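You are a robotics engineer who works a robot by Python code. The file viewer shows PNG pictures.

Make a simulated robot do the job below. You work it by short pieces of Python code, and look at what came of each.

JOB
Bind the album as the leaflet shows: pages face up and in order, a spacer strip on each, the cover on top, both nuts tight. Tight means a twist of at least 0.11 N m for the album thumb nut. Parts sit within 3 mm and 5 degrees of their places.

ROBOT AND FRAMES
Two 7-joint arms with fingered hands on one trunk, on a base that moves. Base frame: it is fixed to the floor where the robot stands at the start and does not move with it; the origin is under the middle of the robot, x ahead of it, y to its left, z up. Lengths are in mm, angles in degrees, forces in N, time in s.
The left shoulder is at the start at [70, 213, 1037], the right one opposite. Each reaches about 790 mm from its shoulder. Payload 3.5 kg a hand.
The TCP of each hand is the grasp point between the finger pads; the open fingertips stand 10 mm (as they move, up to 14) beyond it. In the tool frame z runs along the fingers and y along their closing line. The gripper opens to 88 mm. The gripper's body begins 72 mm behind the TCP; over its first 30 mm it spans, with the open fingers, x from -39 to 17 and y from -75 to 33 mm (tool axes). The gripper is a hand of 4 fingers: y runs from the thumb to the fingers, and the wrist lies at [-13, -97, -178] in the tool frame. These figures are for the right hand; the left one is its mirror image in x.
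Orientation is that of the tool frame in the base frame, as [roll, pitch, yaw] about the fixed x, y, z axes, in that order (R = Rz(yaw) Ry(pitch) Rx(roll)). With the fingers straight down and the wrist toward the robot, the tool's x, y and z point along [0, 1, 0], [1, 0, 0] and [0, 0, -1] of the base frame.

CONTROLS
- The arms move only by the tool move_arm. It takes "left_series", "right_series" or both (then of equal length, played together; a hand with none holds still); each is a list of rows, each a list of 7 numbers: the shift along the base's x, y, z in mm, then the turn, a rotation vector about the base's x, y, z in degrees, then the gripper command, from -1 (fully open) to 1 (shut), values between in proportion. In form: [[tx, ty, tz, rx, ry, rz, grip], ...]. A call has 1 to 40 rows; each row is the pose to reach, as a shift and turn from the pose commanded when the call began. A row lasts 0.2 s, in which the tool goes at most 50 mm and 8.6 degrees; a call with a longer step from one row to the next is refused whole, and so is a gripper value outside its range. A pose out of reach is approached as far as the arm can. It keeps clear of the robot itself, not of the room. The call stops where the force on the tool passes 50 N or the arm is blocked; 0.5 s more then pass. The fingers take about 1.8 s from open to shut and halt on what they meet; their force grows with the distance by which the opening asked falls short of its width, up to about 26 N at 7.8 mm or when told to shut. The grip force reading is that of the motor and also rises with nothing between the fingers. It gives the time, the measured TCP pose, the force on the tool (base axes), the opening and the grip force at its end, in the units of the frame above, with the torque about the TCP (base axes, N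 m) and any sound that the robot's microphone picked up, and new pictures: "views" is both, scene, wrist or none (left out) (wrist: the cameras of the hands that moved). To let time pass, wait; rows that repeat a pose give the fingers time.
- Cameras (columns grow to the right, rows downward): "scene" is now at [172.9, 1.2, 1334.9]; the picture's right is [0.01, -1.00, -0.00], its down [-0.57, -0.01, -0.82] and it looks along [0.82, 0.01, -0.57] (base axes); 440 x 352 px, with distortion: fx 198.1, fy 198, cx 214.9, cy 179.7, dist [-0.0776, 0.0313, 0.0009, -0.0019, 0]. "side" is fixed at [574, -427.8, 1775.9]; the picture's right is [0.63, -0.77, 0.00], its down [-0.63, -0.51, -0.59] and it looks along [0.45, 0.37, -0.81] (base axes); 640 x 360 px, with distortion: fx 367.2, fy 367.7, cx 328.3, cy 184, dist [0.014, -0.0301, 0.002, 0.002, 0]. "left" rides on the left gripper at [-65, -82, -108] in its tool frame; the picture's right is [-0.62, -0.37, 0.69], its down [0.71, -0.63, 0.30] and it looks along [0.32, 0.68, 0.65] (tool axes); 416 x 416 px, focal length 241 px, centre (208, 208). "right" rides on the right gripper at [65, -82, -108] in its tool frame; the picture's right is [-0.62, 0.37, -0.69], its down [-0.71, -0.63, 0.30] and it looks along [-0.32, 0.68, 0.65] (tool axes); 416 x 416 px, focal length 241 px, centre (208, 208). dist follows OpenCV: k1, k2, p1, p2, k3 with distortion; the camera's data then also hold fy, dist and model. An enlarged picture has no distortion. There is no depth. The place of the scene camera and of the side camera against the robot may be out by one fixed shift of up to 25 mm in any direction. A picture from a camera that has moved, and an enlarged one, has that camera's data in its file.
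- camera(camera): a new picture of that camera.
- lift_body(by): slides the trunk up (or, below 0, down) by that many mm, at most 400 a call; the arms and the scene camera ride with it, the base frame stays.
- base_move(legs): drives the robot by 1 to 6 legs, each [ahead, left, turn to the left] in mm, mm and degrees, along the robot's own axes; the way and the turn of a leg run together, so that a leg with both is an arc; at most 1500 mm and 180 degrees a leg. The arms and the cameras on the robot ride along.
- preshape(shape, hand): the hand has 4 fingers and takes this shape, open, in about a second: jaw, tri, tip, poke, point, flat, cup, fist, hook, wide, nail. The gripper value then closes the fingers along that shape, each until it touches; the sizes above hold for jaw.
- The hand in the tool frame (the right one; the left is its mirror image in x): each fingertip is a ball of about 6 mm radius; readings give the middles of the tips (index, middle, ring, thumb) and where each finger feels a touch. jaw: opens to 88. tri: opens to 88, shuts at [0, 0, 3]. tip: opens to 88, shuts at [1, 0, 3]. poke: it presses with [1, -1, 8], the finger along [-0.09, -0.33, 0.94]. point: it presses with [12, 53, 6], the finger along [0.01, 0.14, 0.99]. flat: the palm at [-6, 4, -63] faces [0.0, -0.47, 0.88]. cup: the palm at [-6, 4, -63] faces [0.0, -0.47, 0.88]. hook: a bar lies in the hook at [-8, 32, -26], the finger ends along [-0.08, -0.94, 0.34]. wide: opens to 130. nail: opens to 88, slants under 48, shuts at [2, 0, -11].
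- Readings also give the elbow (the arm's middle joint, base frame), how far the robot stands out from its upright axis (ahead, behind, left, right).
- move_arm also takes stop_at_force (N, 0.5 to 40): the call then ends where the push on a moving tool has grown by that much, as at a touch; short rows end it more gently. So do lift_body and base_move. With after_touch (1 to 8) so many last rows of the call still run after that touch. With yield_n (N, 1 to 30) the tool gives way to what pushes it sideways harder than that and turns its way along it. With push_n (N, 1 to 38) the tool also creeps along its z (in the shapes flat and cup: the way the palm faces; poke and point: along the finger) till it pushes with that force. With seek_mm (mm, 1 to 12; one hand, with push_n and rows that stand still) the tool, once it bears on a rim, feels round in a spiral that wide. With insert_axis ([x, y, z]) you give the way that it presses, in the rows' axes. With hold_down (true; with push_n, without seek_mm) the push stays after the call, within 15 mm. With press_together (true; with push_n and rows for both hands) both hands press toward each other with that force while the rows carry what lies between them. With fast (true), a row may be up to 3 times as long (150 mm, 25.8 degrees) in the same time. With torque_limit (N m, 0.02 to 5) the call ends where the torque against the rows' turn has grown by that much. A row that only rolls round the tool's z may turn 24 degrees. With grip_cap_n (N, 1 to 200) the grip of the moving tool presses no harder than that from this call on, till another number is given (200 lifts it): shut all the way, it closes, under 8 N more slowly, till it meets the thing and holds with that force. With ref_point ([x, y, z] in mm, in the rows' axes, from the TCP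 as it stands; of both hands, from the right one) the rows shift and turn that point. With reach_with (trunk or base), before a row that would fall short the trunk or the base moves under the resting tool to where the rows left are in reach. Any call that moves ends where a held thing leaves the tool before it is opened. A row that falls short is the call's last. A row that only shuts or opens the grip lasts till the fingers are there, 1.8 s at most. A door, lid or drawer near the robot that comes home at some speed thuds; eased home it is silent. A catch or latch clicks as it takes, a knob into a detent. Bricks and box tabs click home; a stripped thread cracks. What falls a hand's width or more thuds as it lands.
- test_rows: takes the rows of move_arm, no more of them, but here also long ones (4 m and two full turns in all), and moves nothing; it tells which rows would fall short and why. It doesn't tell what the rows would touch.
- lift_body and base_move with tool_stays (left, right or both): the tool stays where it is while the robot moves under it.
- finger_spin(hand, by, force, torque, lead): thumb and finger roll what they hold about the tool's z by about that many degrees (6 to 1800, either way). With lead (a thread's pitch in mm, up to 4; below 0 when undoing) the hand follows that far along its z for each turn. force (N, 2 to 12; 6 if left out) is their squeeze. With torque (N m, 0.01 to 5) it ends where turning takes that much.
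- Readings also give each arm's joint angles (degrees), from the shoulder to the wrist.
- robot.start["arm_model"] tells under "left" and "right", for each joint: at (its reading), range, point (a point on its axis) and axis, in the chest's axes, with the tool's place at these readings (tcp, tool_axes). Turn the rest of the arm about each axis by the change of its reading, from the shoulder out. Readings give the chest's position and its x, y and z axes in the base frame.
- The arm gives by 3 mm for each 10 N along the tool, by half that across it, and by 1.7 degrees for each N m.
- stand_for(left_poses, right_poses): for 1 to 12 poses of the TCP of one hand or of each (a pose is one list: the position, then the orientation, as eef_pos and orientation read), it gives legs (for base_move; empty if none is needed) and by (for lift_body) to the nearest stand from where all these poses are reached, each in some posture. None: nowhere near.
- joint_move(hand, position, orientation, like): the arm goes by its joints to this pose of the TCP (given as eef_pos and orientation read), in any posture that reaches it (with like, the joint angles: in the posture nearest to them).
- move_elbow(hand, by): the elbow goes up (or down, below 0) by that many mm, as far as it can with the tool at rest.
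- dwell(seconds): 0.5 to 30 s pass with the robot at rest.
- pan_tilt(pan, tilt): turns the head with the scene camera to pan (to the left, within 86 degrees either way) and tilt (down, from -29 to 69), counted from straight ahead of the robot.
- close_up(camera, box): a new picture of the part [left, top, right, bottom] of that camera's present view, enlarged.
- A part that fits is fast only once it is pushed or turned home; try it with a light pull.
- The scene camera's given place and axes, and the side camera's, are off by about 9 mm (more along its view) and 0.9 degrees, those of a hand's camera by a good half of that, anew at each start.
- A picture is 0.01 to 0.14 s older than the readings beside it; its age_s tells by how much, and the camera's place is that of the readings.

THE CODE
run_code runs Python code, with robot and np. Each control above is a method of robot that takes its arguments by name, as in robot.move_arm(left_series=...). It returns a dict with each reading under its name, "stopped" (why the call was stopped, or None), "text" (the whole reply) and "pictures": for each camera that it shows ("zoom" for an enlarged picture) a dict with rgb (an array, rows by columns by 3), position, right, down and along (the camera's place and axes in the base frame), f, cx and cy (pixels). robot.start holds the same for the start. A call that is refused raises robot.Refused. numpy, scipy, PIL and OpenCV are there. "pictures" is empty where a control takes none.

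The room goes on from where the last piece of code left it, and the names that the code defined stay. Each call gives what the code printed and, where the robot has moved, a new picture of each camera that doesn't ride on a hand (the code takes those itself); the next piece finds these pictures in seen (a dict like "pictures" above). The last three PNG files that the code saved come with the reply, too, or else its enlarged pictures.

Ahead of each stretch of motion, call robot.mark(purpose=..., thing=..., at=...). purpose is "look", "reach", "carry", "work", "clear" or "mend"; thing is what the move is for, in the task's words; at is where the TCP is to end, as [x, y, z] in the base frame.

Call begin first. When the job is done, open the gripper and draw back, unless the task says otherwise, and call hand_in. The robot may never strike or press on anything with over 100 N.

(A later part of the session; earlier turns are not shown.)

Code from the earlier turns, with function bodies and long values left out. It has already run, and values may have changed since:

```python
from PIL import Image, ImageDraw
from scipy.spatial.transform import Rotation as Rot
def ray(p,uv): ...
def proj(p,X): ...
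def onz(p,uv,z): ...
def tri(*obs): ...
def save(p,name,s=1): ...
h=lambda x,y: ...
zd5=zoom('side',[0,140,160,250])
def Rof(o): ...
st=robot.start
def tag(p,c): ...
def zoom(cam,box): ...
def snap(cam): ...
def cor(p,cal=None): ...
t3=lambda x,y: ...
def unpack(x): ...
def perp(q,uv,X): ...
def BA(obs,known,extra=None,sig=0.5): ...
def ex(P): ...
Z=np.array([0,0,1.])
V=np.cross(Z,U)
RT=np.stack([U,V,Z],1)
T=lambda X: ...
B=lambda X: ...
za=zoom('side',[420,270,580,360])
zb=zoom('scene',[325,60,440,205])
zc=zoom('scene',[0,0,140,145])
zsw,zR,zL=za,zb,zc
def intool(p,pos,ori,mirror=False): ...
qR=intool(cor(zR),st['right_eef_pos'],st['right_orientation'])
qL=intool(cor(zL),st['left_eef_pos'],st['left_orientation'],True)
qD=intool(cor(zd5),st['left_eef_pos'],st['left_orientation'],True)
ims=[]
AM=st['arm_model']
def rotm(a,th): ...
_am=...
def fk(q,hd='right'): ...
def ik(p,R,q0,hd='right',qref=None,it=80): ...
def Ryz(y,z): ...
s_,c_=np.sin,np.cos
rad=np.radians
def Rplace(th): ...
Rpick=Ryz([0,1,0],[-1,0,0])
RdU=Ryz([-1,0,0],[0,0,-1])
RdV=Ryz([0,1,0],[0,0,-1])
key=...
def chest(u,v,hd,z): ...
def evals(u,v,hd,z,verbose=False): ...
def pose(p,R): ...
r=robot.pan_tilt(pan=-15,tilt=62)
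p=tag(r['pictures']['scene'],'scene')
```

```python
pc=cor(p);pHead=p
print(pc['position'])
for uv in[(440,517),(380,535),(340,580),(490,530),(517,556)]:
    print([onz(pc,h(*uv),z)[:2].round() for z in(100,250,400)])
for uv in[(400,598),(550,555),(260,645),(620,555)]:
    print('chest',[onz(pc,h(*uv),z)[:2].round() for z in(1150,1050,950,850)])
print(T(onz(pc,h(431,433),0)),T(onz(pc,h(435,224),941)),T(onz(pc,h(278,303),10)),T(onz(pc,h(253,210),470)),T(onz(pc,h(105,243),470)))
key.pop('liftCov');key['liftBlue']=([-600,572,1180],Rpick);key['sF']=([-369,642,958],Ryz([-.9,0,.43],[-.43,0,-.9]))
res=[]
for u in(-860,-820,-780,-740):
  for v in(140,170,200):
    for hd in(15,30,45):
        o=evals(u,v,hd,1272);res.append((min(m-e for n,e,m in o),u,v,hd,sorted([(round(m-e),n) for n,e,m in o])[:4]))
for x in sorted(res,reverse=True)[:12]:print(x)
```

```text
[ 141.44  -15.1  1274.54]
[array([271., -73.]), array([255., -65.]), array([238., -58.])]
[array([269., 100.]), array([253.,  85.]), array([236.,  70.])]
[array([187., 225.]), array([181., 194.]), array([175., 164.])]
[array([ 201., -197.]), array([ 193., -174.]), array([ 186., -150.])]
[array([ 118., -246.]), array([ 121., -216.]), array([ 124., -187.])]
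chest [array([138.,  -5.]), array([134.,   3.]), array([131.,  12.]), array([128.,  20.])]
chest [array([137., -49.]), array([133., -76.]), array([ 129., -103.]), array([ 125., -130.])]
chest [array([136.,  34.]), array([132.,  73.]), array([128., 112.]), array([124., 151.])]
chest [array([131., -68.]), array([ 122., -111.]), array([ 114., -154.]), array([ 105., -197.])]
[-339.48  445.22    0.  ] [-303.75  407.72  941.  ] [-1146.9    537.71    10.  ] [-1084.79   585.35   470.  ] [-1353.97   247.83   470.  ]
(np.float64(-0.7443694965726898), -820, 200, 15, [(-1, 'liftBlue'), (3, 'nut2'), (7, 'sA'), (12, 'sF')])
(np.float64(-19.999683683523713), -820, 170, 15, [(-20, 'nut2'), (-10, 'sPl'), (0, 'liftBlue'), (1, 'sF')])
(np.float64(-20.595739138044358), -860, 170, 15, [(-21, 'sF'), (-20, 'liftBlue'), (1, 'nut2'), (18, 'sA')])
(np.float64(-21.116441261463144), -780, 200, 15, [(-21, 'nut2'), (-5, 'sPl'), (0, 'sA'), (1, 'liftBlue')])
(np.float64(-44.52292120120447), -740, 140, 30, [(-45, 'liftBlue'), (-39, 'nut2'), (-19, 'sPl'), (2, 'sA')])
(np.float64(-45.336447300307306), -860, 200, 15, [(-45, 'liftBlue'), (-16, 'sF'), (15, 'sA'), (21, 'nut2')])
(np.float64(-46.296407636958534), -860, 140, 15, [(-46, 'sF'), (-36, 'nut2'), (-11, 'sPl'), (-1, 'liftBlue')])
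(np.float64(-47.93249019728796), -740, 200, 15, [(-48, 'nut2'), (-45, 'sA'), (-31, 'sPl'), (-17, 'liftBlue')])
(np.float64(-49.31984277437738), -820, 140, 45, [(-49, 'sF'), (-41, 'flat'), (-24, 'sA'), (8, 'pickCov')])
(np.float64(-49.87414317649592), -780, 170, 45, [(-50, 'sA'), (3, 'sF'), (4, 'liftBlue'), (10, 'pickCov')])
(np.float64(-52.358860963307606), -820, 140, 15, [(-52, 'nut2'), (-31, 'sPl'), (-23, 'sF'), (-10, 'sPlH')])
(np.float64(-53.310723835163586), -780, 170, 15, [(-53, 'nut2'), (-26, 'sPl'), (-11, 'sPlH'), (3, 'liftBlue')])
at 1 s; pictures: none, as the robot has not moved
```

```python
import warnings;warnings.filterwarnings('ignore')
def ikb(p,R,hd='right'):
    best=None
    for q0 in([70,40,20,80,20,-20,0],[110,70,10,110,-40,-30,-30],[50,100,30,120,-30,-50,-40]):
        q,e,m=ik(p,R,q0,hd,it=50)
        if best is None or m-e>best[2]-best[1]: best=(q,e,m)
        if best[2]-best[1]>20: break
    return best
def evals(u,v,hd,z,verbose=False):
    c,Rc=chest(u,v,hd,z);out=[]
    for n,(p,R) in key.items():
        q,e,m=ikb(Rc.T@(np.array(p)-c),Rc.T@R)
        ps=fk(q)[2]@Rc.T+c
        out.append((n,e,m))
        if verbose: print(n,q.round(),round(e,1),round(m),'elbow',ps[3].round(),'wrist',ps[5].round())
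    return out
key['nut2']=([-1032,818,1010],Ryz([-.7,.7,0],[0,0,-1]))
key['liftBlue']=([-600,572,1180],Rpick)
res=[]
for u in(-900,-860,-820,-780):
  for v in(170,200,230):
    for hd in(0,10,20,30):
        o=evals(u,v,hd,1272);res.append((round(min(m-e for n,e,m in o)),u,v,hd,sorted([(round(m-e),n) for n,e,m in o])[:5]))
for x in sorted(res,reverse=True)[:14]:print(x)
```

```text
(8, -820, 230, 30, [(8, 'sA'), (9, 'liftBlue'), (10, 'sF'), (16, 'flat'), (19, 'pickCov')])
(7, -820, 200, 20, [(7, 'sA'), (10, 'liftBlue'), (12, 'sF'), (23, 'pickGr'), (26, 'nut2')])
(6, -820, 200, 30, [(6, 'sF'), (10, 'sA'), (11, 'liftBlue'), (17, 'flat'), (21, 'pickCov')])
(5, -780, 170, 30, [(5, 'sA'), (8, 'liftBlue'), (16, 'sF'), (24, 'flat'), (26, 'pickCov')])
(5, -820, 230, 20, [(5, 'sA'), (7, 'liftBlue'), (17, 'sF'), (23, 'pickGr'), (25, 'pickCov')])
(4, -780, 170, 20, [(4, 'sA'), (4, 'sPl'), (7, 'liftBlue'), (11, 'nut2'), (14, 'sPlH')])
(4, -820, 230, 10, [(4, 'sA'), (7, 'liftBlue'), (13, 'sPl'), (15, 'nut2'), (16, 'sPlH')])
(3, -780, 200, 30, [(3, 'sA'), (5, 'liftBlue'), (18, 'sF'), (20, 'flat'), (24, 'pickCov')])
(2, -820, 200, 10, [(2, 'sPl'), (7, 'nut2'), (7, 'sA'), (9, 'sPlH'), (10, 'liftBlue')])
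(1, -780, 230, 30, [(1, 'sA'), (2, 'liftBlue'), (18, 'flat'), (21, 'sF'), (22, 'pickCov')])
(0, -780, 200, 20, [(0, 'sA'), (3, 'liftBlue'), (18, 'sPl'), (20, 'nut2'), (20, 'sPlH')])
(0, -820, 170, 20, [(0, 'sF'), (10, 'sA'), (14, 'liftBlue'), (21, 'sPl'), (23, 'nut2')])
(-6, -860, 230, 10, [(-6, 'sF'), (11, 'sA'), (14, 'liftBlue'), (20, 'sPl'), (22, 'nut2')])
(-13, -860, 230, 30, [(-13, 'sF'), (7, 'liftBlue'), (13, 'flat'), (15, 'pickCov'), (17, 'sA')])
at 1 s; pictures: none, as the robot has not moved
```

```python
tgt=B([-820,210,0]);hdg=np.degrees(np.arctan2(V[1],V[0]))+25
x,y,h0=r['robot x, y, heading'];th=rad(hdg-h0);d=tgt[:2]-[x,y]
a=th*-.5-rad(h0);leg=np.array([[c_(a),-s_(a)],[s_(a),c_(a)]])@d*(th/2)/s_(th/2)
print(tgt,hdg,leg)
robot.mark(purpose='reach',thing='album parts on the table',at=[1120,-63,1355])
r=robot.lift_body(by=232);print(r['stopped'],r['chest position'],r['right_eef_pos'])
r=robot.base_move(legs=[[float(leg[0]),float(leg[1]),float(np.degrees(th))]])
print(r['text']);x,y,h0=r['robot x, y, heading'];print(T([x,y,0]))
pl=snap('left');pr=snap('right');save(pl,'a.png',2);save(pr,'b.png',2)
```

```text
[761.89 368.81   0.  ] -24.804968776375972 [670.09 530.57]
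None [4.0, 0.1, 1267.7] [508.5, -243.2, 1350.6]
time: 9.9
left_eef_pos: [1323.0, 345.7, 1446.4]
left_orientation: [-179.9, -0.1, 65.8]
left_wrist_force: [0.0, -0.1, -0.9]
left_ft_torque: [0.0, 0.0, 0.01]
left_gripper_width: 87.5
left_finger_force: 0.0
left_shape: jaw
left_fingertips: [[-5.5, 48.8, 1.8], [9.3, 50.1, 2.6], [23.0, 50.1, 0.1], [-0.2, -50.4, 0.7]]
left_joint angles: [167.4, 8.3, 24.0, 68.4, 46.6, -57.0, -31.3]
left_elbow: [1005.7, 536.1, 1550.0]
right_eef_pos: [1124.5, -48.9, 1350.5]
right_orientation: [-179.9, 0.0, 65.8]
right_wrist_force: [0.1, 0.4, 0.2]
right_ft_torque: [0.04, -0.01, -0.02]
right_gripper_width: 87.5
right_finger_force: 0.0
right_shape: jaw
right_fingertips: [[4.4, 48.9, 1.6], [-9.1, 50.9, 3.5], [-22.8, 50.0, -0.5], [-0.4, -50.0, 0.9]]
right_joint angles: [170.0, 26.0, 30.0, 94.5, 49.7, -34.9, -29.4]
right_elbow: [756.1, 23.3, 1533.6]
trunk travel left (down, up): [-831.0, 9.0]
robot x, y, heading: [764.1, 379.3, -24.1]
stands out: [590.0, 265.0, 311.0, 405.0]
chest position: [765.3, 379.0, 1268.1]
chest axes: [[0.9119, -0.4103, -0.0029], [0.4103, 0.9119, 0.0002], [0.0025, -0.0014, 1.0]]
head pan, tilt: [-15.0, 61.9]
[-828.46  203.41    0.  ]
at 10 s; pictures: scene, side, a.png, b.png
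```

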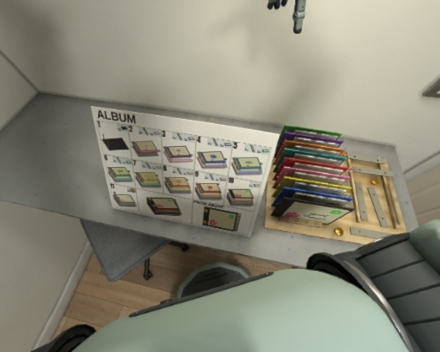

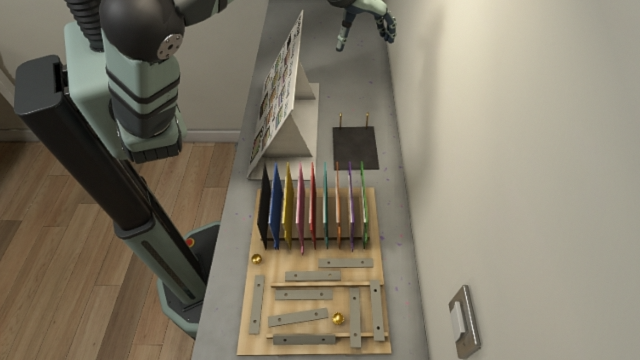

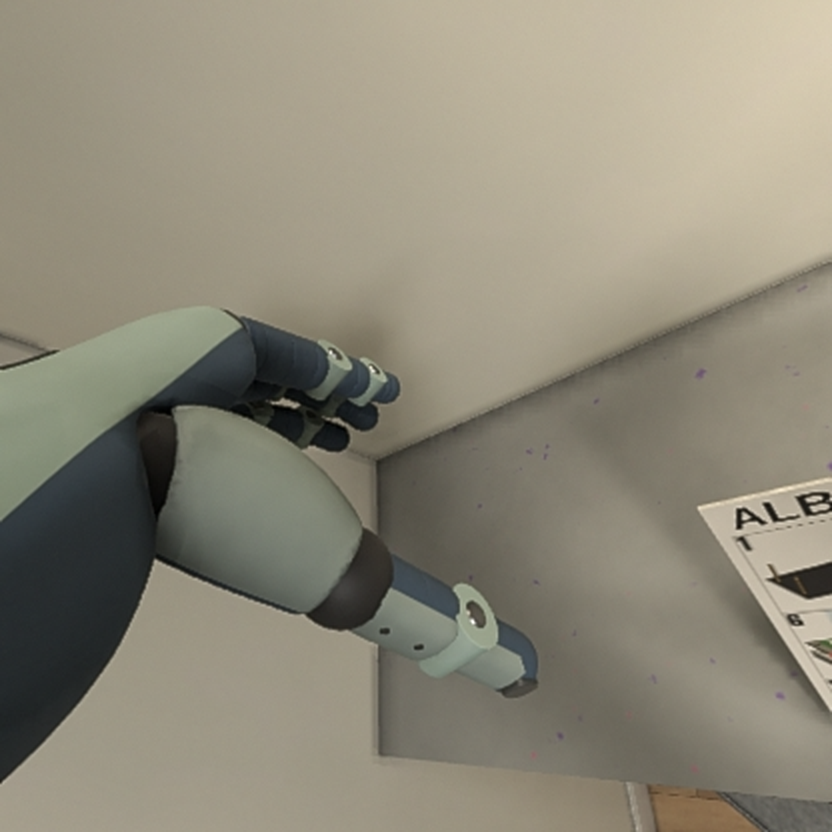

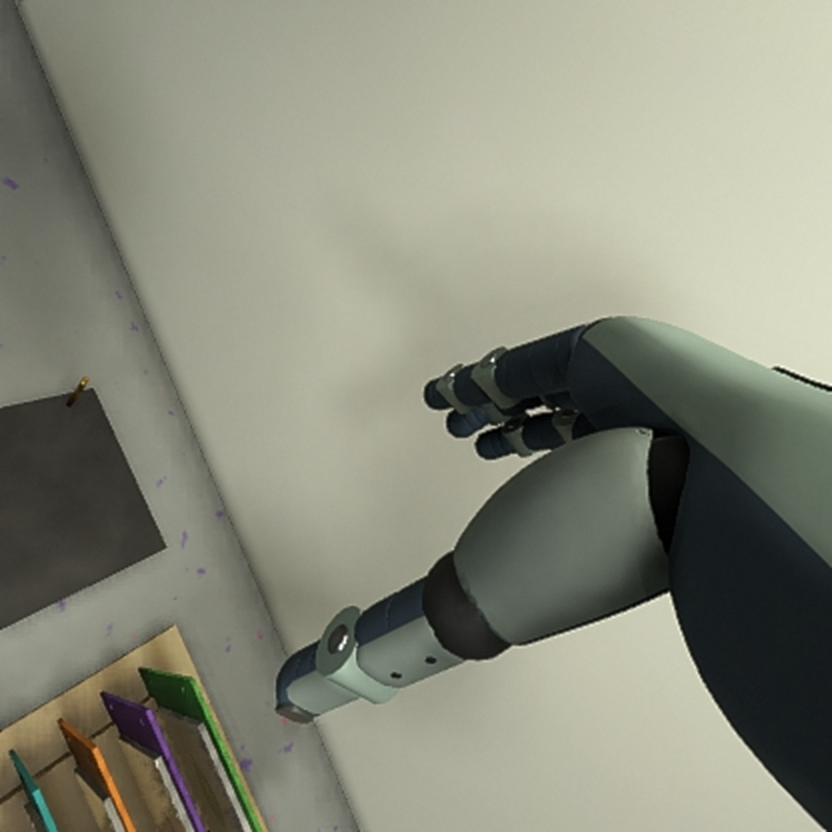

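```python
R1=r
za=zoom('scene',[95,110,195,190]);zb=zoom('scene',[175,125,275,205]);zc=zoom('scene',[105,160,260,240])
save(za,'a.png',3);save(zb,'b.png',3);save(zc,'c.png',3)
```

```text
at 10 s; pictures: a.png, b.png, c.png
```

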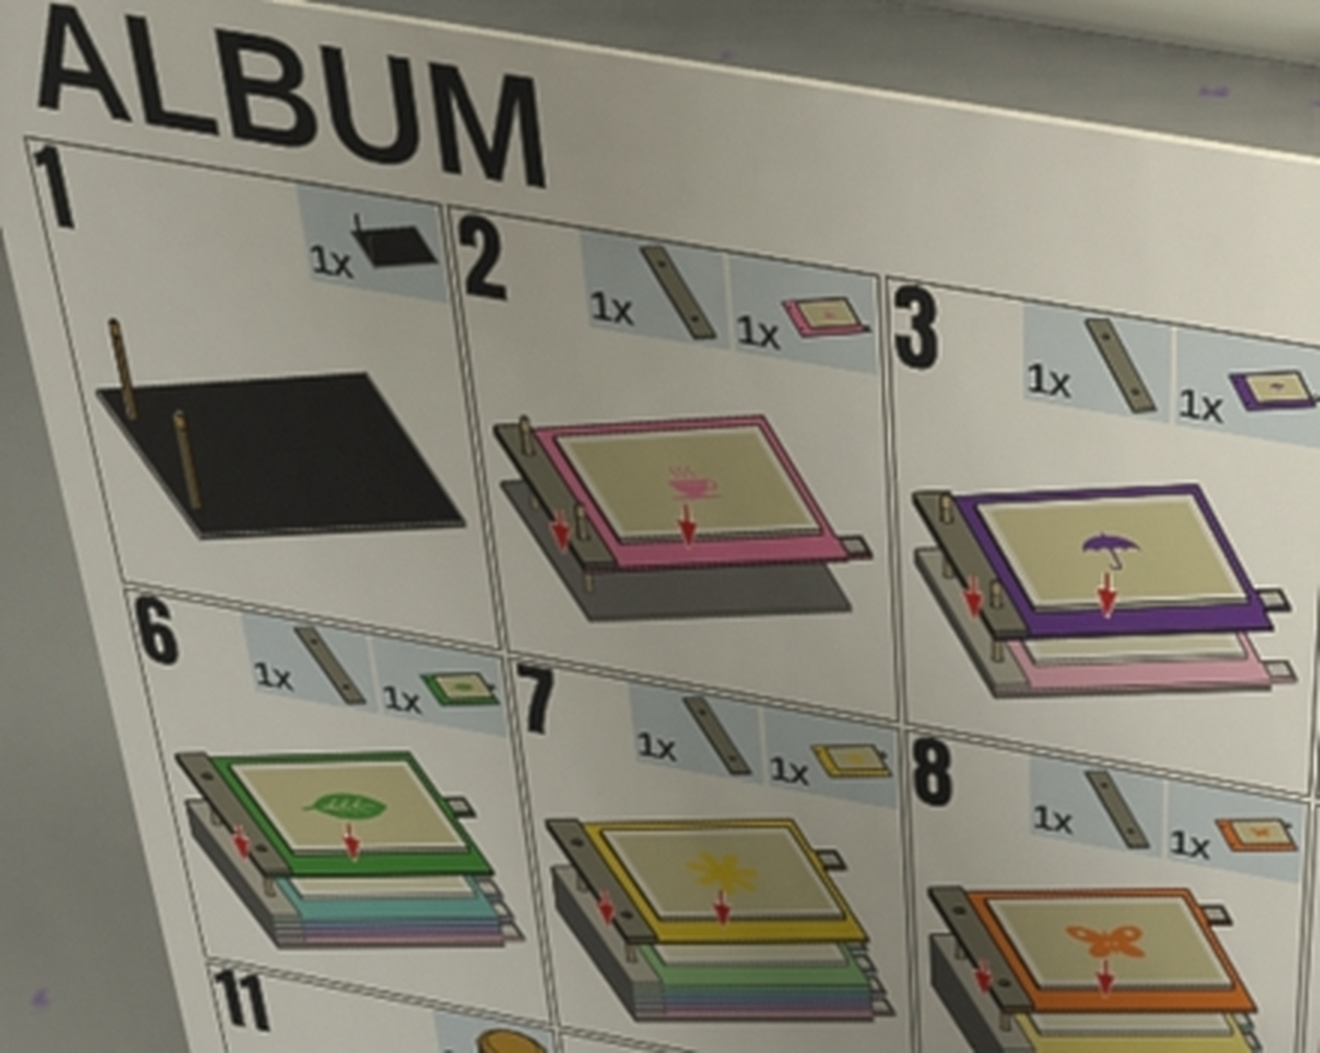

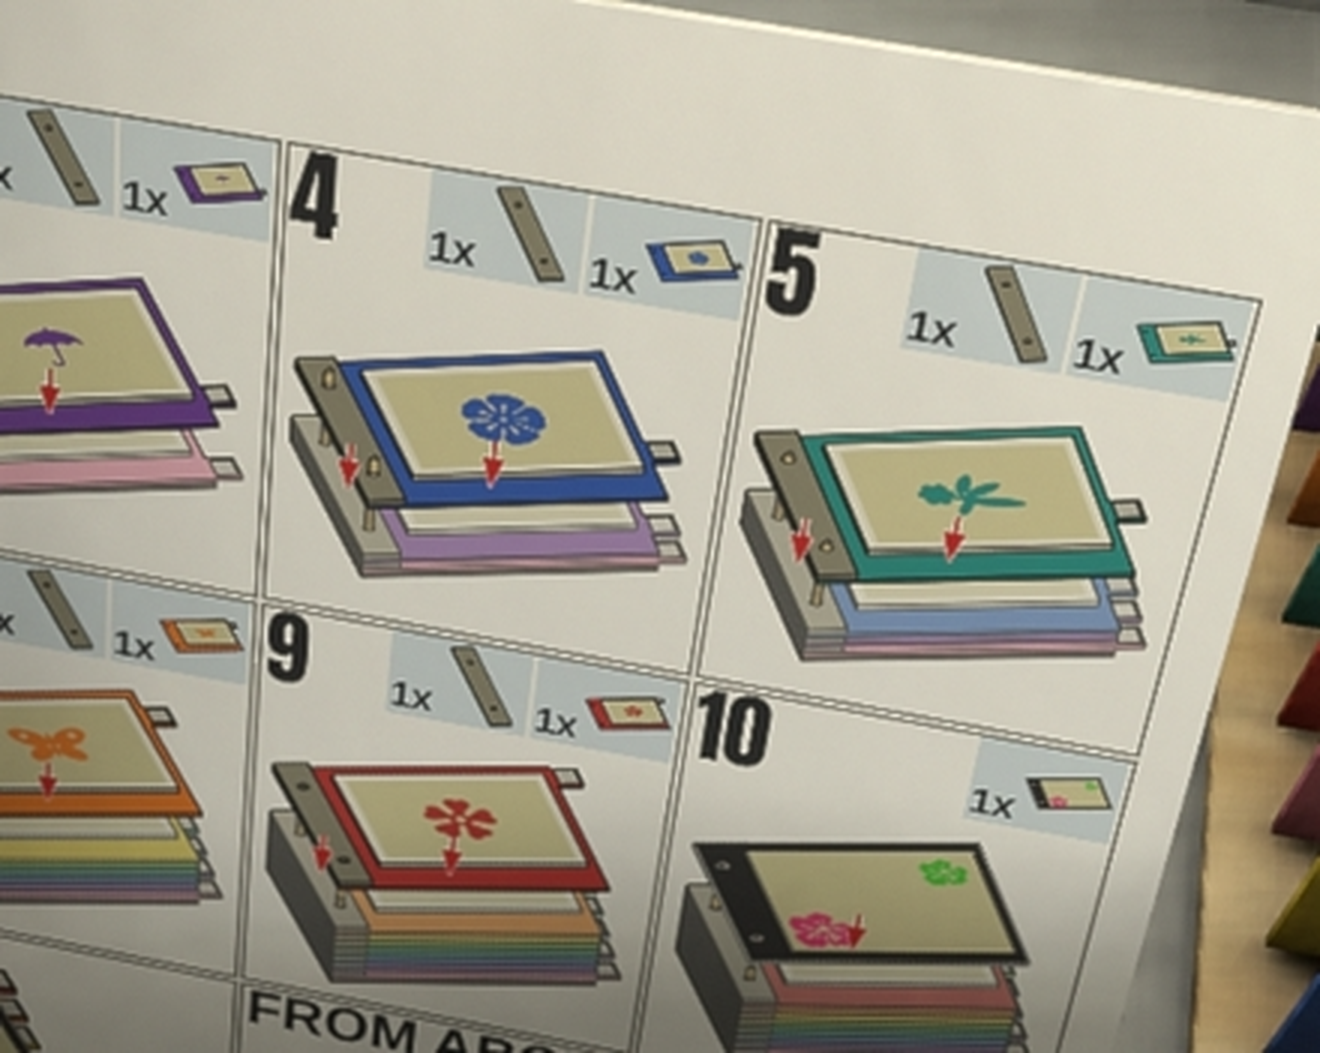

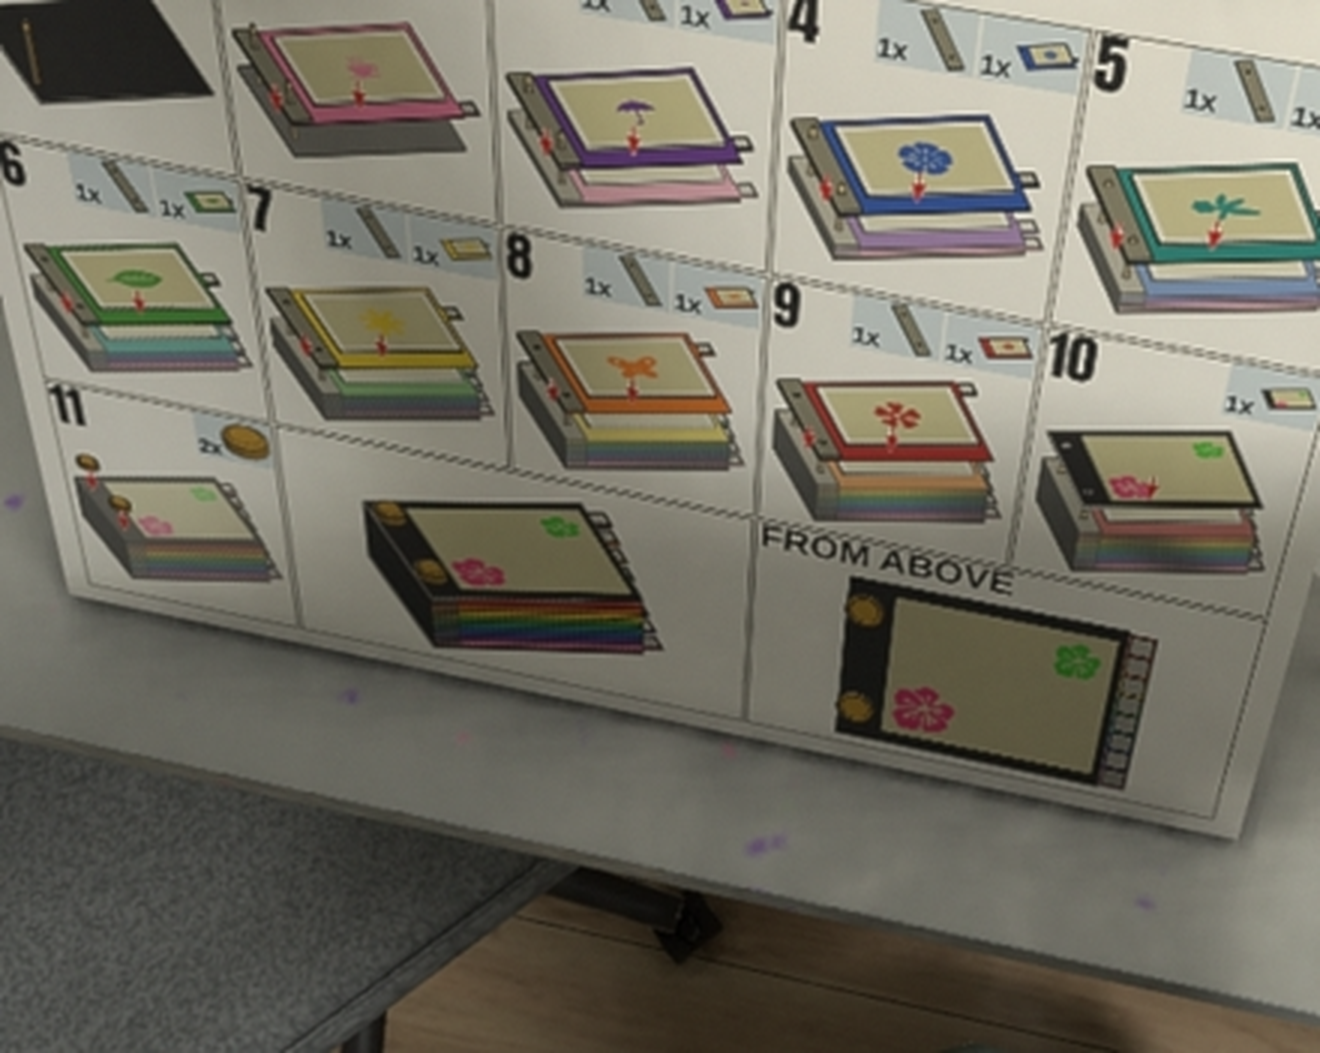

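```python
from scipy.spatial.transform import Slerp
from scipy.interpolate import PchipInterpolator
LAST=R1
def meas(hd='right',r=None):
    r=r or LAST;return T(r[hd+'_eef_pos']),RT.T@Rof(r[hd+'_orientation'])
CMD={hd:meas(hd) for hd in('left','right')};GRIP={'left':-1.,'right':-1.}
gw=lambda w:float(np.clip(1-2*w/88,-1,1))
def plan(wps,hd='right',v=40,w=7.5,ease=True,nmin=1):
    """smooth path through waypoints (p,R,grip) in the table frame"""
    p0,R0=CMD[hd];ps=[p0];Rs=[R0];gs=[GRIP[hd]]
    for wp in wps:
        ps.append(np.array(wp[0],float));Rs.append(Rs[-1] if len(wp)<2 or wp[1] is None else wp[1]);gs.append(gs[-1] if len(wp)<3 or wp[2] is None else wp[2])
    s=[0]
    for i in range(1,len(ps)):
        s.append(s[-1]+max(1e-3,np.linalg.norm(ps[i]-ps[i-1])/v,np.degrees(Rot.from_matrix(Rs[i]@Rs[i-1].T).magnitude())/w))
    s=np.array(s);Pp=PchipInterpolator(s,np.array(ps));Sl=Slerp(s,Rot.from_matrix(np.array(Rs)))
    n=max(nmin,int(np.ceil(s[-1]+(1.5 if ease and s[-1]>1.5 else 0))))
    while True:
        t=np.arange(1,n+1)/n
        if ease and n>3:
            wv=np.ones(n);wv[0]=.5;wv[-1]=.35;wv[-2]=.7;t=np.cumsum(wv)/wv.sum()
        t=np.clip(t*s[-1],0,s[-1]);pp=Pp(t);RR=Sl(t).as_matrix();gg=np.interp(t,s,gs)
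        a=np.vstack([p0,pp]);b=Rot.from_matrix(np.concatenate([R0[None],RR]))
        if np.linalg.norm(np.diff(a,axis=0),axis=1).max()<=min(49,v*1.25) and np.degrees((b[1:]*b[:-1].inv()).magnitude()).max()<=8.4: break
        n+=1
    return list(zip(pp,RR,gg))
def rows(path,hd='right'):
    p0,R0=CMD[hd]
    return [[float(x) for x in np.r_[B(p-p0),RT@np.degrees(Rot.from_matrix(R@R0.T).as_rotvec()),g]] for p,R,g in path]
def report(r,hd='right'):
    p,R=meas(hd,r);pc,Rc=CMD[hd]
    print(f"t={r['time']} stop={r['stopped']} p={p} dp={p-pc} dR={np.degrees(Rot.from_matrix(R@Rc.T).as_rotvec())} F={T(r[hd+'_wrist_force'])} w={r[hd+'_gripper_width']} gf={r[hd+'_finger_force']} q={np.round(r[hd+'_joint angles'])} elb={T(r[hd+'_elbow']).round()} chestz={r['chest position'][2]}")
    for k in r:
        if any(x in k for x in('sound','touch','short','mean','heard')) and r[k] is not None: print('  ',k,r[k])
def run(path=None,left=None,quiet=False,**kw):
    global LAST
    args={}
    if path is not None and left is not None:
        n=max(len(path),len(left));path=path+[path[-1]]*(n-len(path));left=left+[left[-1]]*(n-len(left))
    if path is not None: args['right_series']=rows(path,'right')
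    if left is not None: args['left_series']=rows(left,'left')
    r=robot.move_arm(**args,**kw);LAST=r
    for hd,pa in(('right',path),('left',left)):
        if pa is None: continue
        GRIP[hd]=float(pa[-1][2]);m=meas(hd,r)
        if r['stopped'] or kw.get('push_n') or np.linalg.norm(m[0]-pa[-1][0])>6: CMD[hd]=m
        else: CMD[hd]=(np.array(pa[-1][0]),np.array(pa[-1][1]))
        if not quiet: report(r,hd)
    return r
def chestT(r=None):
    r=r or LAST;return T(r['chest position']),RT.T@np.array(r['chest axes']).T
# clearance model
def hand_spheres(hd='right',open_=20):
    ax=np.array([0,.605,.796]);W=np.array([-13,-97,-178.]);S=[]
    for s,rr in[(0,40),(25,35),(45,34),(66,39),(85,32)]: S.append(np.r_[W+ax*s,rr])
    for x in(2,-12,-26):
        for a in np.linspace(0,1,6): S.append(np.r_[np.array([x+3,open_/2+6,3])*(1-a)+a*np.array([x,26,-63]),6+5*a])
        S+= [[x,8,-82,14],[x,-12,-95,16]]
    for a in np.linspace(0,1,6): S.append(np.r_[np.array([0,-open_/2-6,3])*(1-a)+a*np.array([0,-32,-70]),7+7*a])
    S+=[[70,-90,-116,13],[73,-100,-126,13],[45,-90,-125,10]]
    S=np.array(S,float)
    if hd=='left': S[:,0]*=-1
    return S
RACK={'cover':542,'blue':571,'yellow':600,'pink':629.5,'red':659,'teal':689,'orange':719,'purple':749,'green':779}
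def boxd(X,lo,hi):
    return np.linalg.norm(np.maximum(0,np.maximum(np.array(lo)-X,X-np.array(hi))),axis=1)
LFa=np.array([-801,469,945.]);LFu=np.array([-1,.024,0]);LFu/=np.linalg.norm(LFu);LFs=np.array([3.5,147,260.]);LFl=np.linalg.norm(LFs);LFs/=LFl;LFn=np.cross(LFu,LFs)
def clear(S,skip=()):
    X=S[:,:3];rr=S[:,3];o={}
    o['wall']=((912.5-.028*(X[:,0]+760))-X[:,1]-rr).min()
    L=(X-LFa)@np.stack([LFu,LFs,LFn],1);o['leaf']=(boxd(L,[-3,0,-4],[421,LFl+2,4])-rr).min()
    o['rib']=min((boxd(X,[-1217,560,941],[-798,vv,zz])-rr).min() for vv,zz in[(668,950),(650,1000),(635,1060),(620,1130)])
    o['rack']=min([(boxd(X,[-749,v-4,946],[-579,v+3,1076])-rr).min() for n,v in RACK.items() if n not in skip]+[999])
    o['switch']=(boxd(X,[-382,883,1147],[-290,905,1238])-rr).min()
    return o
def arm_spheres(q,hd='right',open_=20):
    c,Rc=chestT();t,R,ps,_=fk(q,hd);ps=ps@Rc.T+c;t=Rc@t+c;R=Rc@R
    H=hand_spheres(hd,open_);H[:,:3]=H[:,:3]@R.T+t
    A=[np.r_[ps[3]*(1-a)+a*ps[5],62-20*a] for a in np.linspace(0,1,8)]+[np.r_[ps[1]*(1-a)+a*ps[3],62] for a in np.linspace(0,1,5)]
    return H,np.array(A),ps
def check(path,hd='right',skip=(),every=False):
    c,Rc=chestT();q=np.array(LAST[hd+'_joint angles']);mh={};ma={};mm=99;me=0
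    for p,R,g in path:
        q,e,m=ik(Rc.T@(p-c),Rc.T@R,q,hd,it=14);H,A,ps=arm_spheres(q,hd,(1-g)*44)
        a=clear(H,skip);b=clear(A,skip)
        if every: print(p.round(),q.round(),ps[3].round(),round(e),{k:round(v) for k,v in b.items()})
        for k in a: mh[k]=min(mh.get(k,999),round(a[k]));ma[k]=min(ma.get(k,999),round(b[k]))
        mm=min(mm,m);me=max(me,e)
    print(len(path),'rows; hand',mh,'arm',ma,'margin',round(mm),'err',round(me),'end q',q.round(),'elb',ps[3].round())
    t=robot.test_rows(**{hd+'_series':rows(path,hd)});print('  test:',t['text'].split('\nat ')[0][:400])
def now(hd='right',skip=()):
    H,A,ps=arm_spheres(np.array(LAST[hd+'_joint angles']),hd,LAST[hd+'_gripper_width'])
    print('  clear hand',{k:round(v) for k,v in clear(H,skip).items()},'arm',{k:round(v) for k,v in clear(A,skip).items()})
print(CMD)
pR=plan([([-900,765,1250],Ryz([-1,.3,0],[0,0,-1])),([-992,738,1060],RdU,gw(24))]);check(pR)
# left hand as a still camera over the posts
camL=np.array([-1125,650,1420.]);dT=np.array([-1025,778,1000])-camL;dT/=np.linalg.norm(dT)
dt=np.array([-.143,.562,.809]);dt/=np.linalg.norm(dt)
for xdir in([-1,0,0],[-1,.4,0],[-1,-.4,0]):
    Rl=Rot.align_vectors([dT,xdir],[dt,[1,0,0]],weights=[1e4,1])[0].as_matrix();pLp=camL-Rl@np.array([-65,-82,-108])
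    print(pLp,Rl[:,2]);pL=plan([(pLp,Rl)],'left');check(pL,'left')
```

```text
{'left': (array([-1233.69,   589.79,  1446.4 ]), array([[-0.9 , -0.43, -0.  ],
       [-0.43,  0.9 , -0.  ],
       [ 0.  , -0.  , -1.  ]])), 'right': (array([-827.39,  763.1 , 1350.5 ]), array([[-0.9 , -0.43,  0.  ],
       [-0.43,  0.9 , -0.  ],
       [ 0.  , -0.  , -1.  ]]))}
14 rows; hand {'wall': 90, 'leaf': 30, 'rib': 53, 'rack': 167, 'switch': 442} arm {'wall': 118, 'leaf': 66, 'rib': 124, 'rack': 162, 'switch': 318} margin 4 err 0 end q [112.  31.  58.  89.  31. -21. -85.] elb [-655.  641. 1353.]
  test: every row is in reach
right fingertips at the last pose, as now bent (base frame): [[1267.0, 113.0, 1059.0], [1277.0, 103.0, 1058.0], [1286.0, 92.0, 1061.0], [1195.0, 45.0, 1060.0]]
[-1179.     696.36  1287.53] [ 0.07 -0.31 -0.95]
7 rows; hand {'wall': 173, 'leaf': 88, 'rib': 165, 'rack': 459, 'switch': 787} arm {'wall': 224, 'leaf': 223, 'rib': 290, 'rack': 445, 'switch': 843} margin 6 err 0 end q [134.  -1.  28.  44.  38. -70. -47.] elb [-1131.   388.  1456.]
  test: every row is in reach
left fingertips at the last pose, as now bent (base frame): [[1372.0, 191.0, 1272.0], [1383.0, 199.0, 1270.0], [1395.0, 208.0, 1271.0], [1319.0, 269.0, 1303.0]]
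[-1171.62   724.13  1297.75] [-0.13 -0.22 -0.97]
8 rows; hand {'wall': 141, 'leaf': 106, 'rib': 179, 'rack': 445, 'switch': 772} arm {'wall': 203, 'leaf': 219, 'rib': 278, 'rack': 439, 'switch': 825} margin 6 err 0 end q [131.  -5.  25.  35.  27. -75. -57.] elb [-1120.   405.  1440.]
  test: every row is in reach
left fingertips at the last pose, as now bent (base frame): [[1372.0, 159.0, 1284.0], [1385.0, 163.0, 1284.0], [1399.0, 167.0, 1287.0], [1344.0, 251.0, 1310.0]]
[-1175.16   665.74  1279.11] [ 0.28 -0.32 -0.9 ]
7 rows; hand {'wall': 204, 'leaf': 80, 'rib': 141, 'rack': 461, 'switch': 786} arm {'wall': 250, 'leaf': 223, 'rib': 297, 'rack': 449, 'switch': 857} margin 6 err 0 end q [138.   4.  33.  55.  48. -65. -32.] elb [-1146.   365.  1473.]
  test: every row is in reach
left fingertips at the last pose, as now bent (base frame): [[1359.0, 222.0, 1260.0], [1367.0, 234.0, 1256.0], [1375.0, 246.0, 1256.0], [1287.0, 278.0, 1299.0]]
at 10 s; pictures: scene, side
```

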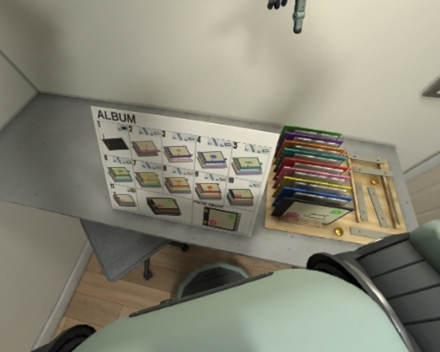

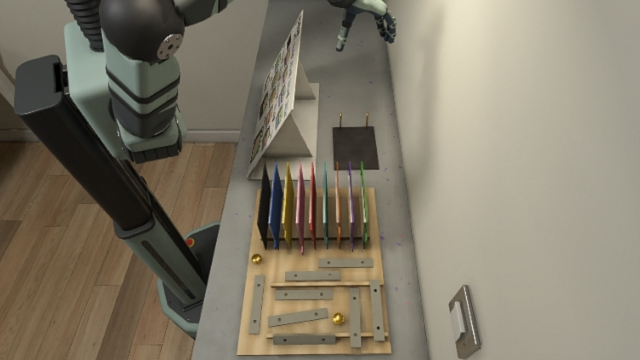

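```python
c1s=zoom('scene',[295,130,425,250]);c1r=zoom('right',[0,180,180,416]);c1d=zoom('side',[310,0,420,62])
save(c1s,'a.png',3);save(c1r,'b.png',2);save(c1d,'c.png',2)
tips=lambda r,hd='right':np.array(r[hd+'_eef_pos'])+np.array(r[hd+'_fingertips'])@Rof(r[hd+'_orientation']).T
print(proj(cor(c1d),tips(R1))*2)
```

```text
[[824.33 405.64]
 [873.36 452.22]
 [913.79 473.34]
 [333.32 564.67]]
at 10 s; pictures: a.png, b.png, c.png
```

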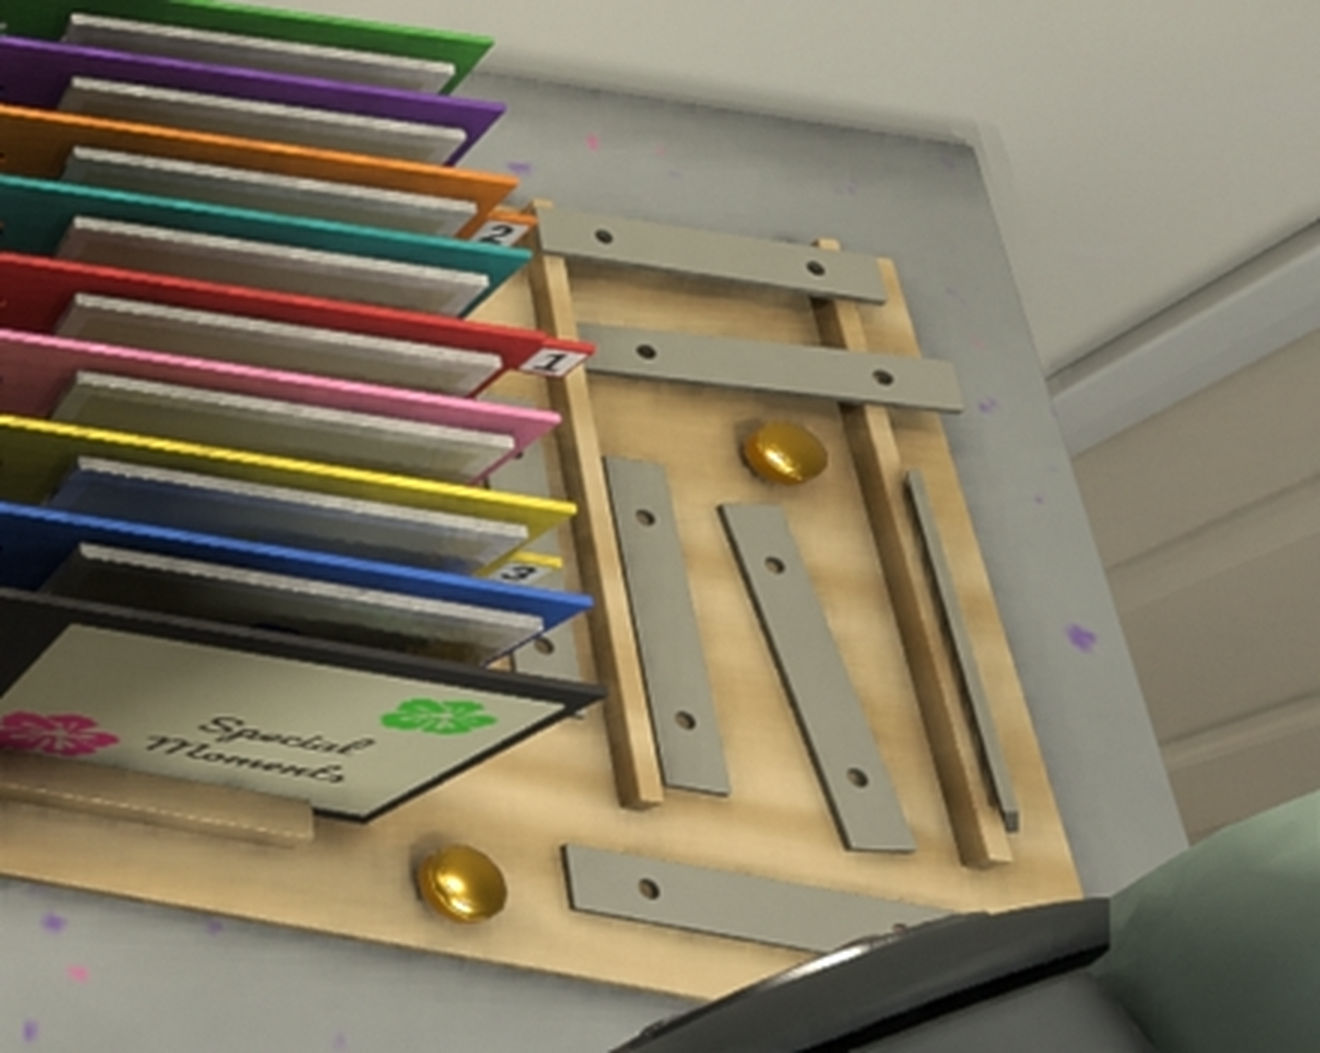

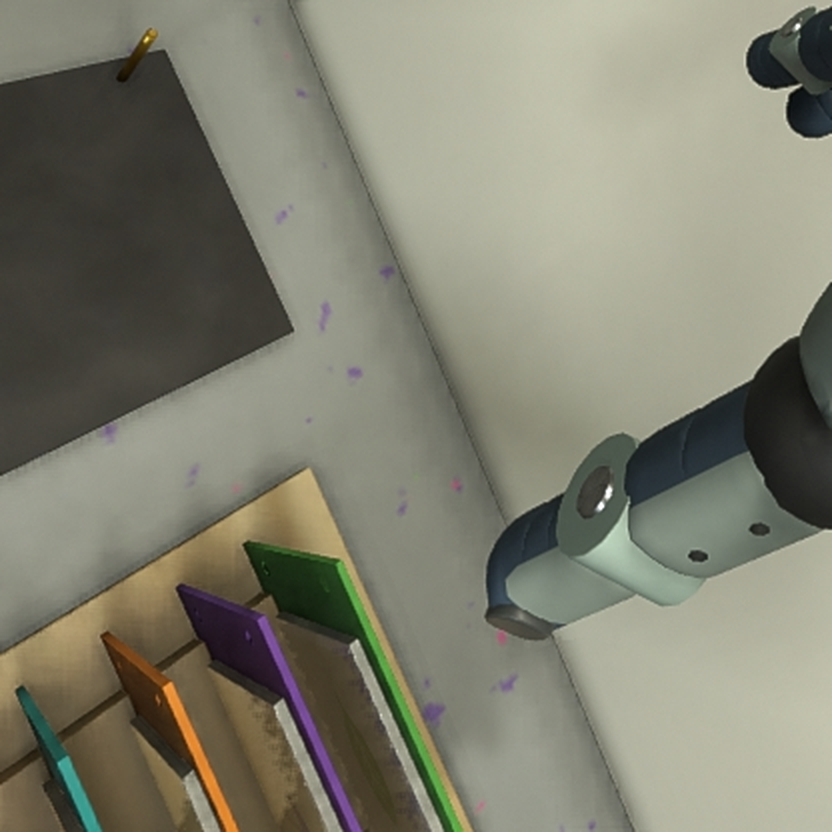

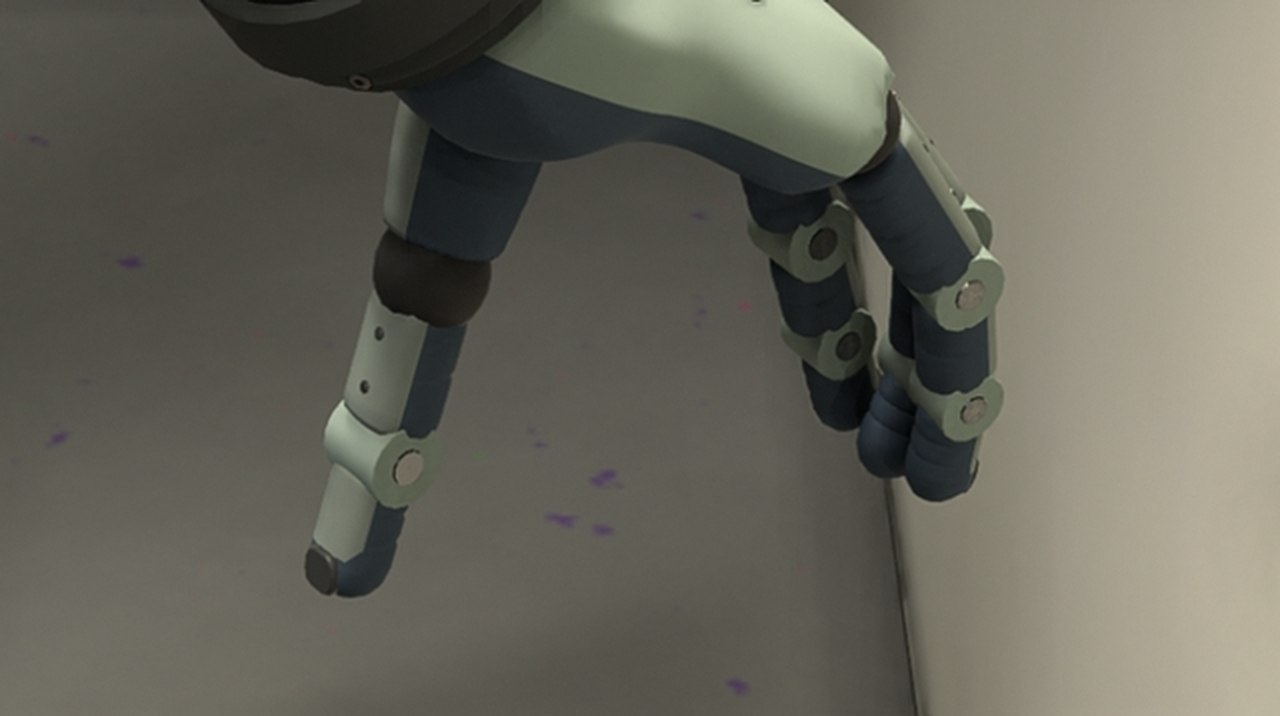

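```python
Rl=Rot.align_vectors([dT,[-1,0,0]],[dt,[1,0,0]],weights=[1e4,1])[0].as_matrix();pLp=camL-Rl@np.array([-65,-82,-108])
pL=plan([(pLp,Rl)],'left',nmin=len(pR))
robot.mark(purpose='reach',thing='post of the back cover',at=list(map(float,B([-992,738,1060]))))
r=run(pR,left=pL);R2=r;now();now('left')
print(r['right_fingertips'])
c2l=snap('left');c2r=snap('right');save(c2l,'a.png',2);save(c2r,'b.png',2)
c2d=zoom('side',[300,60,407,140]);save(c2d,'c.png',2)
```

```text
t=13.9 stop=None p=[-991.68  738.   1061.5 ] dp=[0.32 0.   1.5 ] dR=[-0.3  -0.1  -0.09] F=[ 0.77  0.14 -0.2 ] w=22.3 gf=0.1 q=[123.  23.  35.  91.   8. -24. -71.] elb=[-683.  620. 1405.] chestz=1268.7
t=13.9 stop=None p=[-1180.1    694.28  1289.1 ] dp=[-1.1  -2.08  1.57] dR=[-0.12 -0.13  0.13] F=[-0.32 -0.38  0.5 ] w=87.5 gf=0.0 q=[137.   0.  26.  50.  29. -69. -38.] elb=[-1132.   373.  1470.] chestz=1268.7
  clear hand {'wall': 128, 'leaf': 29, 'rib': 53, 'rack': 170, 'switch': 491} arm {'wall': 127, 'leaf': 74, 'rib': 127, 'rack': 176, 'switch': 369}
  clear hand {'wall': 177, 'leaf': 89, 'rib': 167, 'rack': 460, 'switch': 789} arm {'wall': 229, 'leaf': 230, 'rib': 299, 'rack': 449, 'switch': 848}
[[5.1, 16.9, 4.7], [-8.6, 18.2, 3.1], [-22.8, 17.5, 0.4], [0.0, -18.9, 2.9]]
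at 14 s; pictures: scene, side, a.png, b.png, c.png
```

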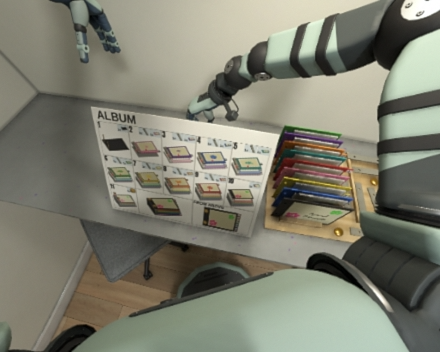

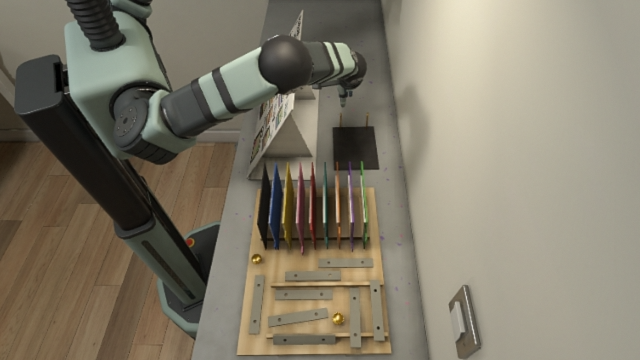

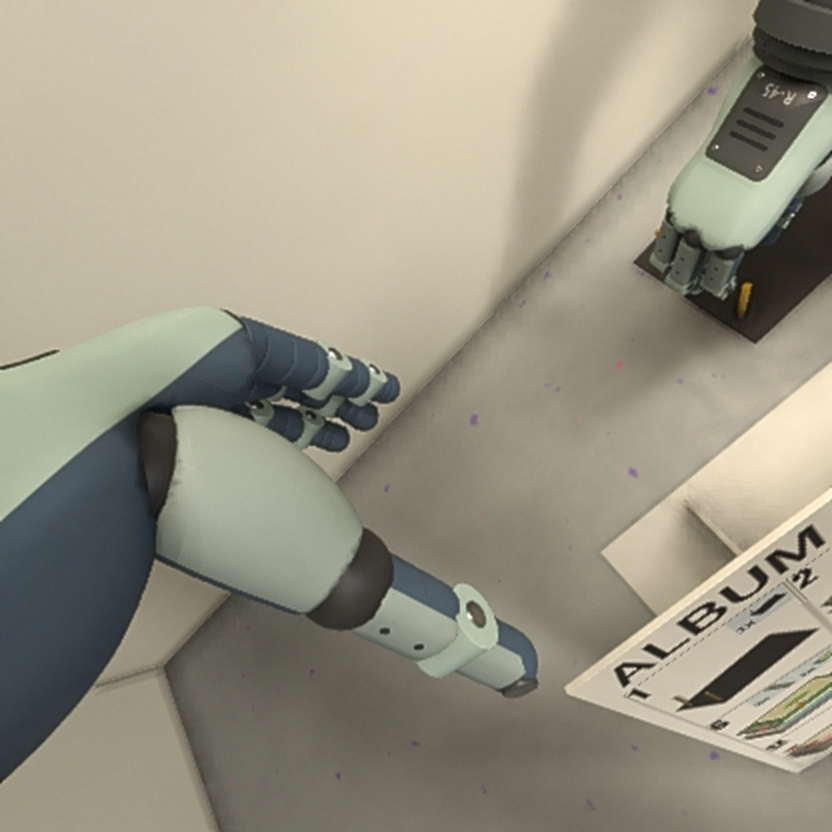

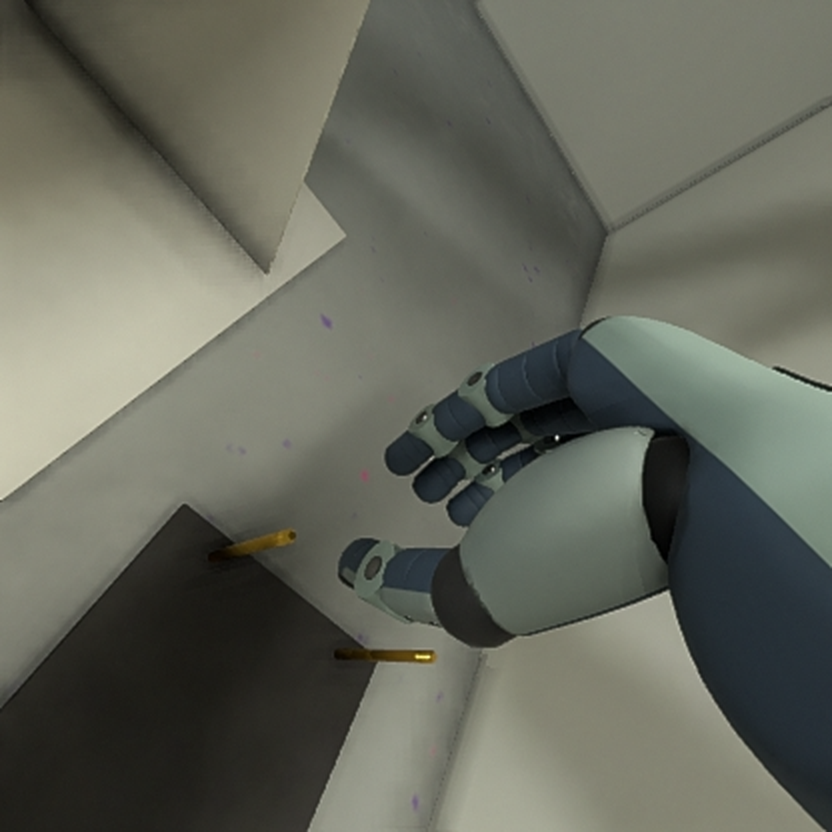

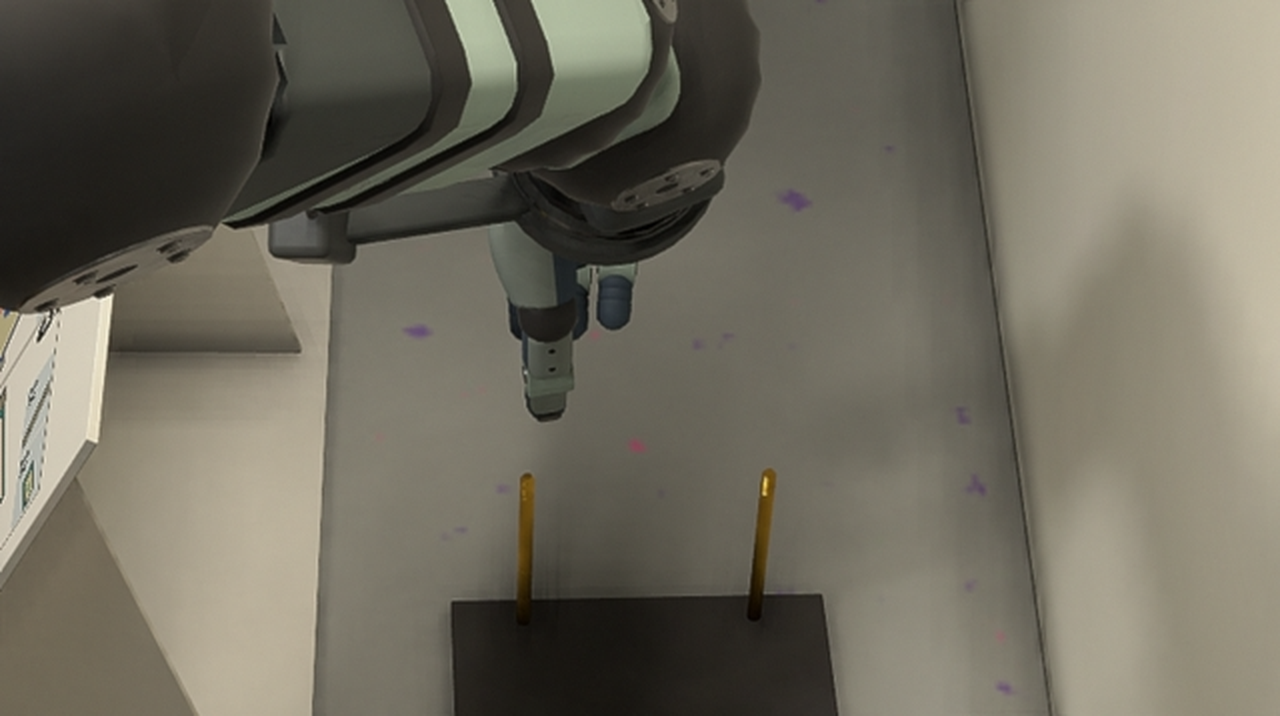

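```python
c2l=zoom('left',[305,100,400,195]);c2r=zoom('right',[80,230,230,380]);c2r2=zoom('right',[150,160,300,330])
save(c2l,'a.png',2);save(c2r,'b.png',2);save(c2r2,'c.png',2)
```

```text
at 14 s; pictures: a.png, b.png, c.png
```

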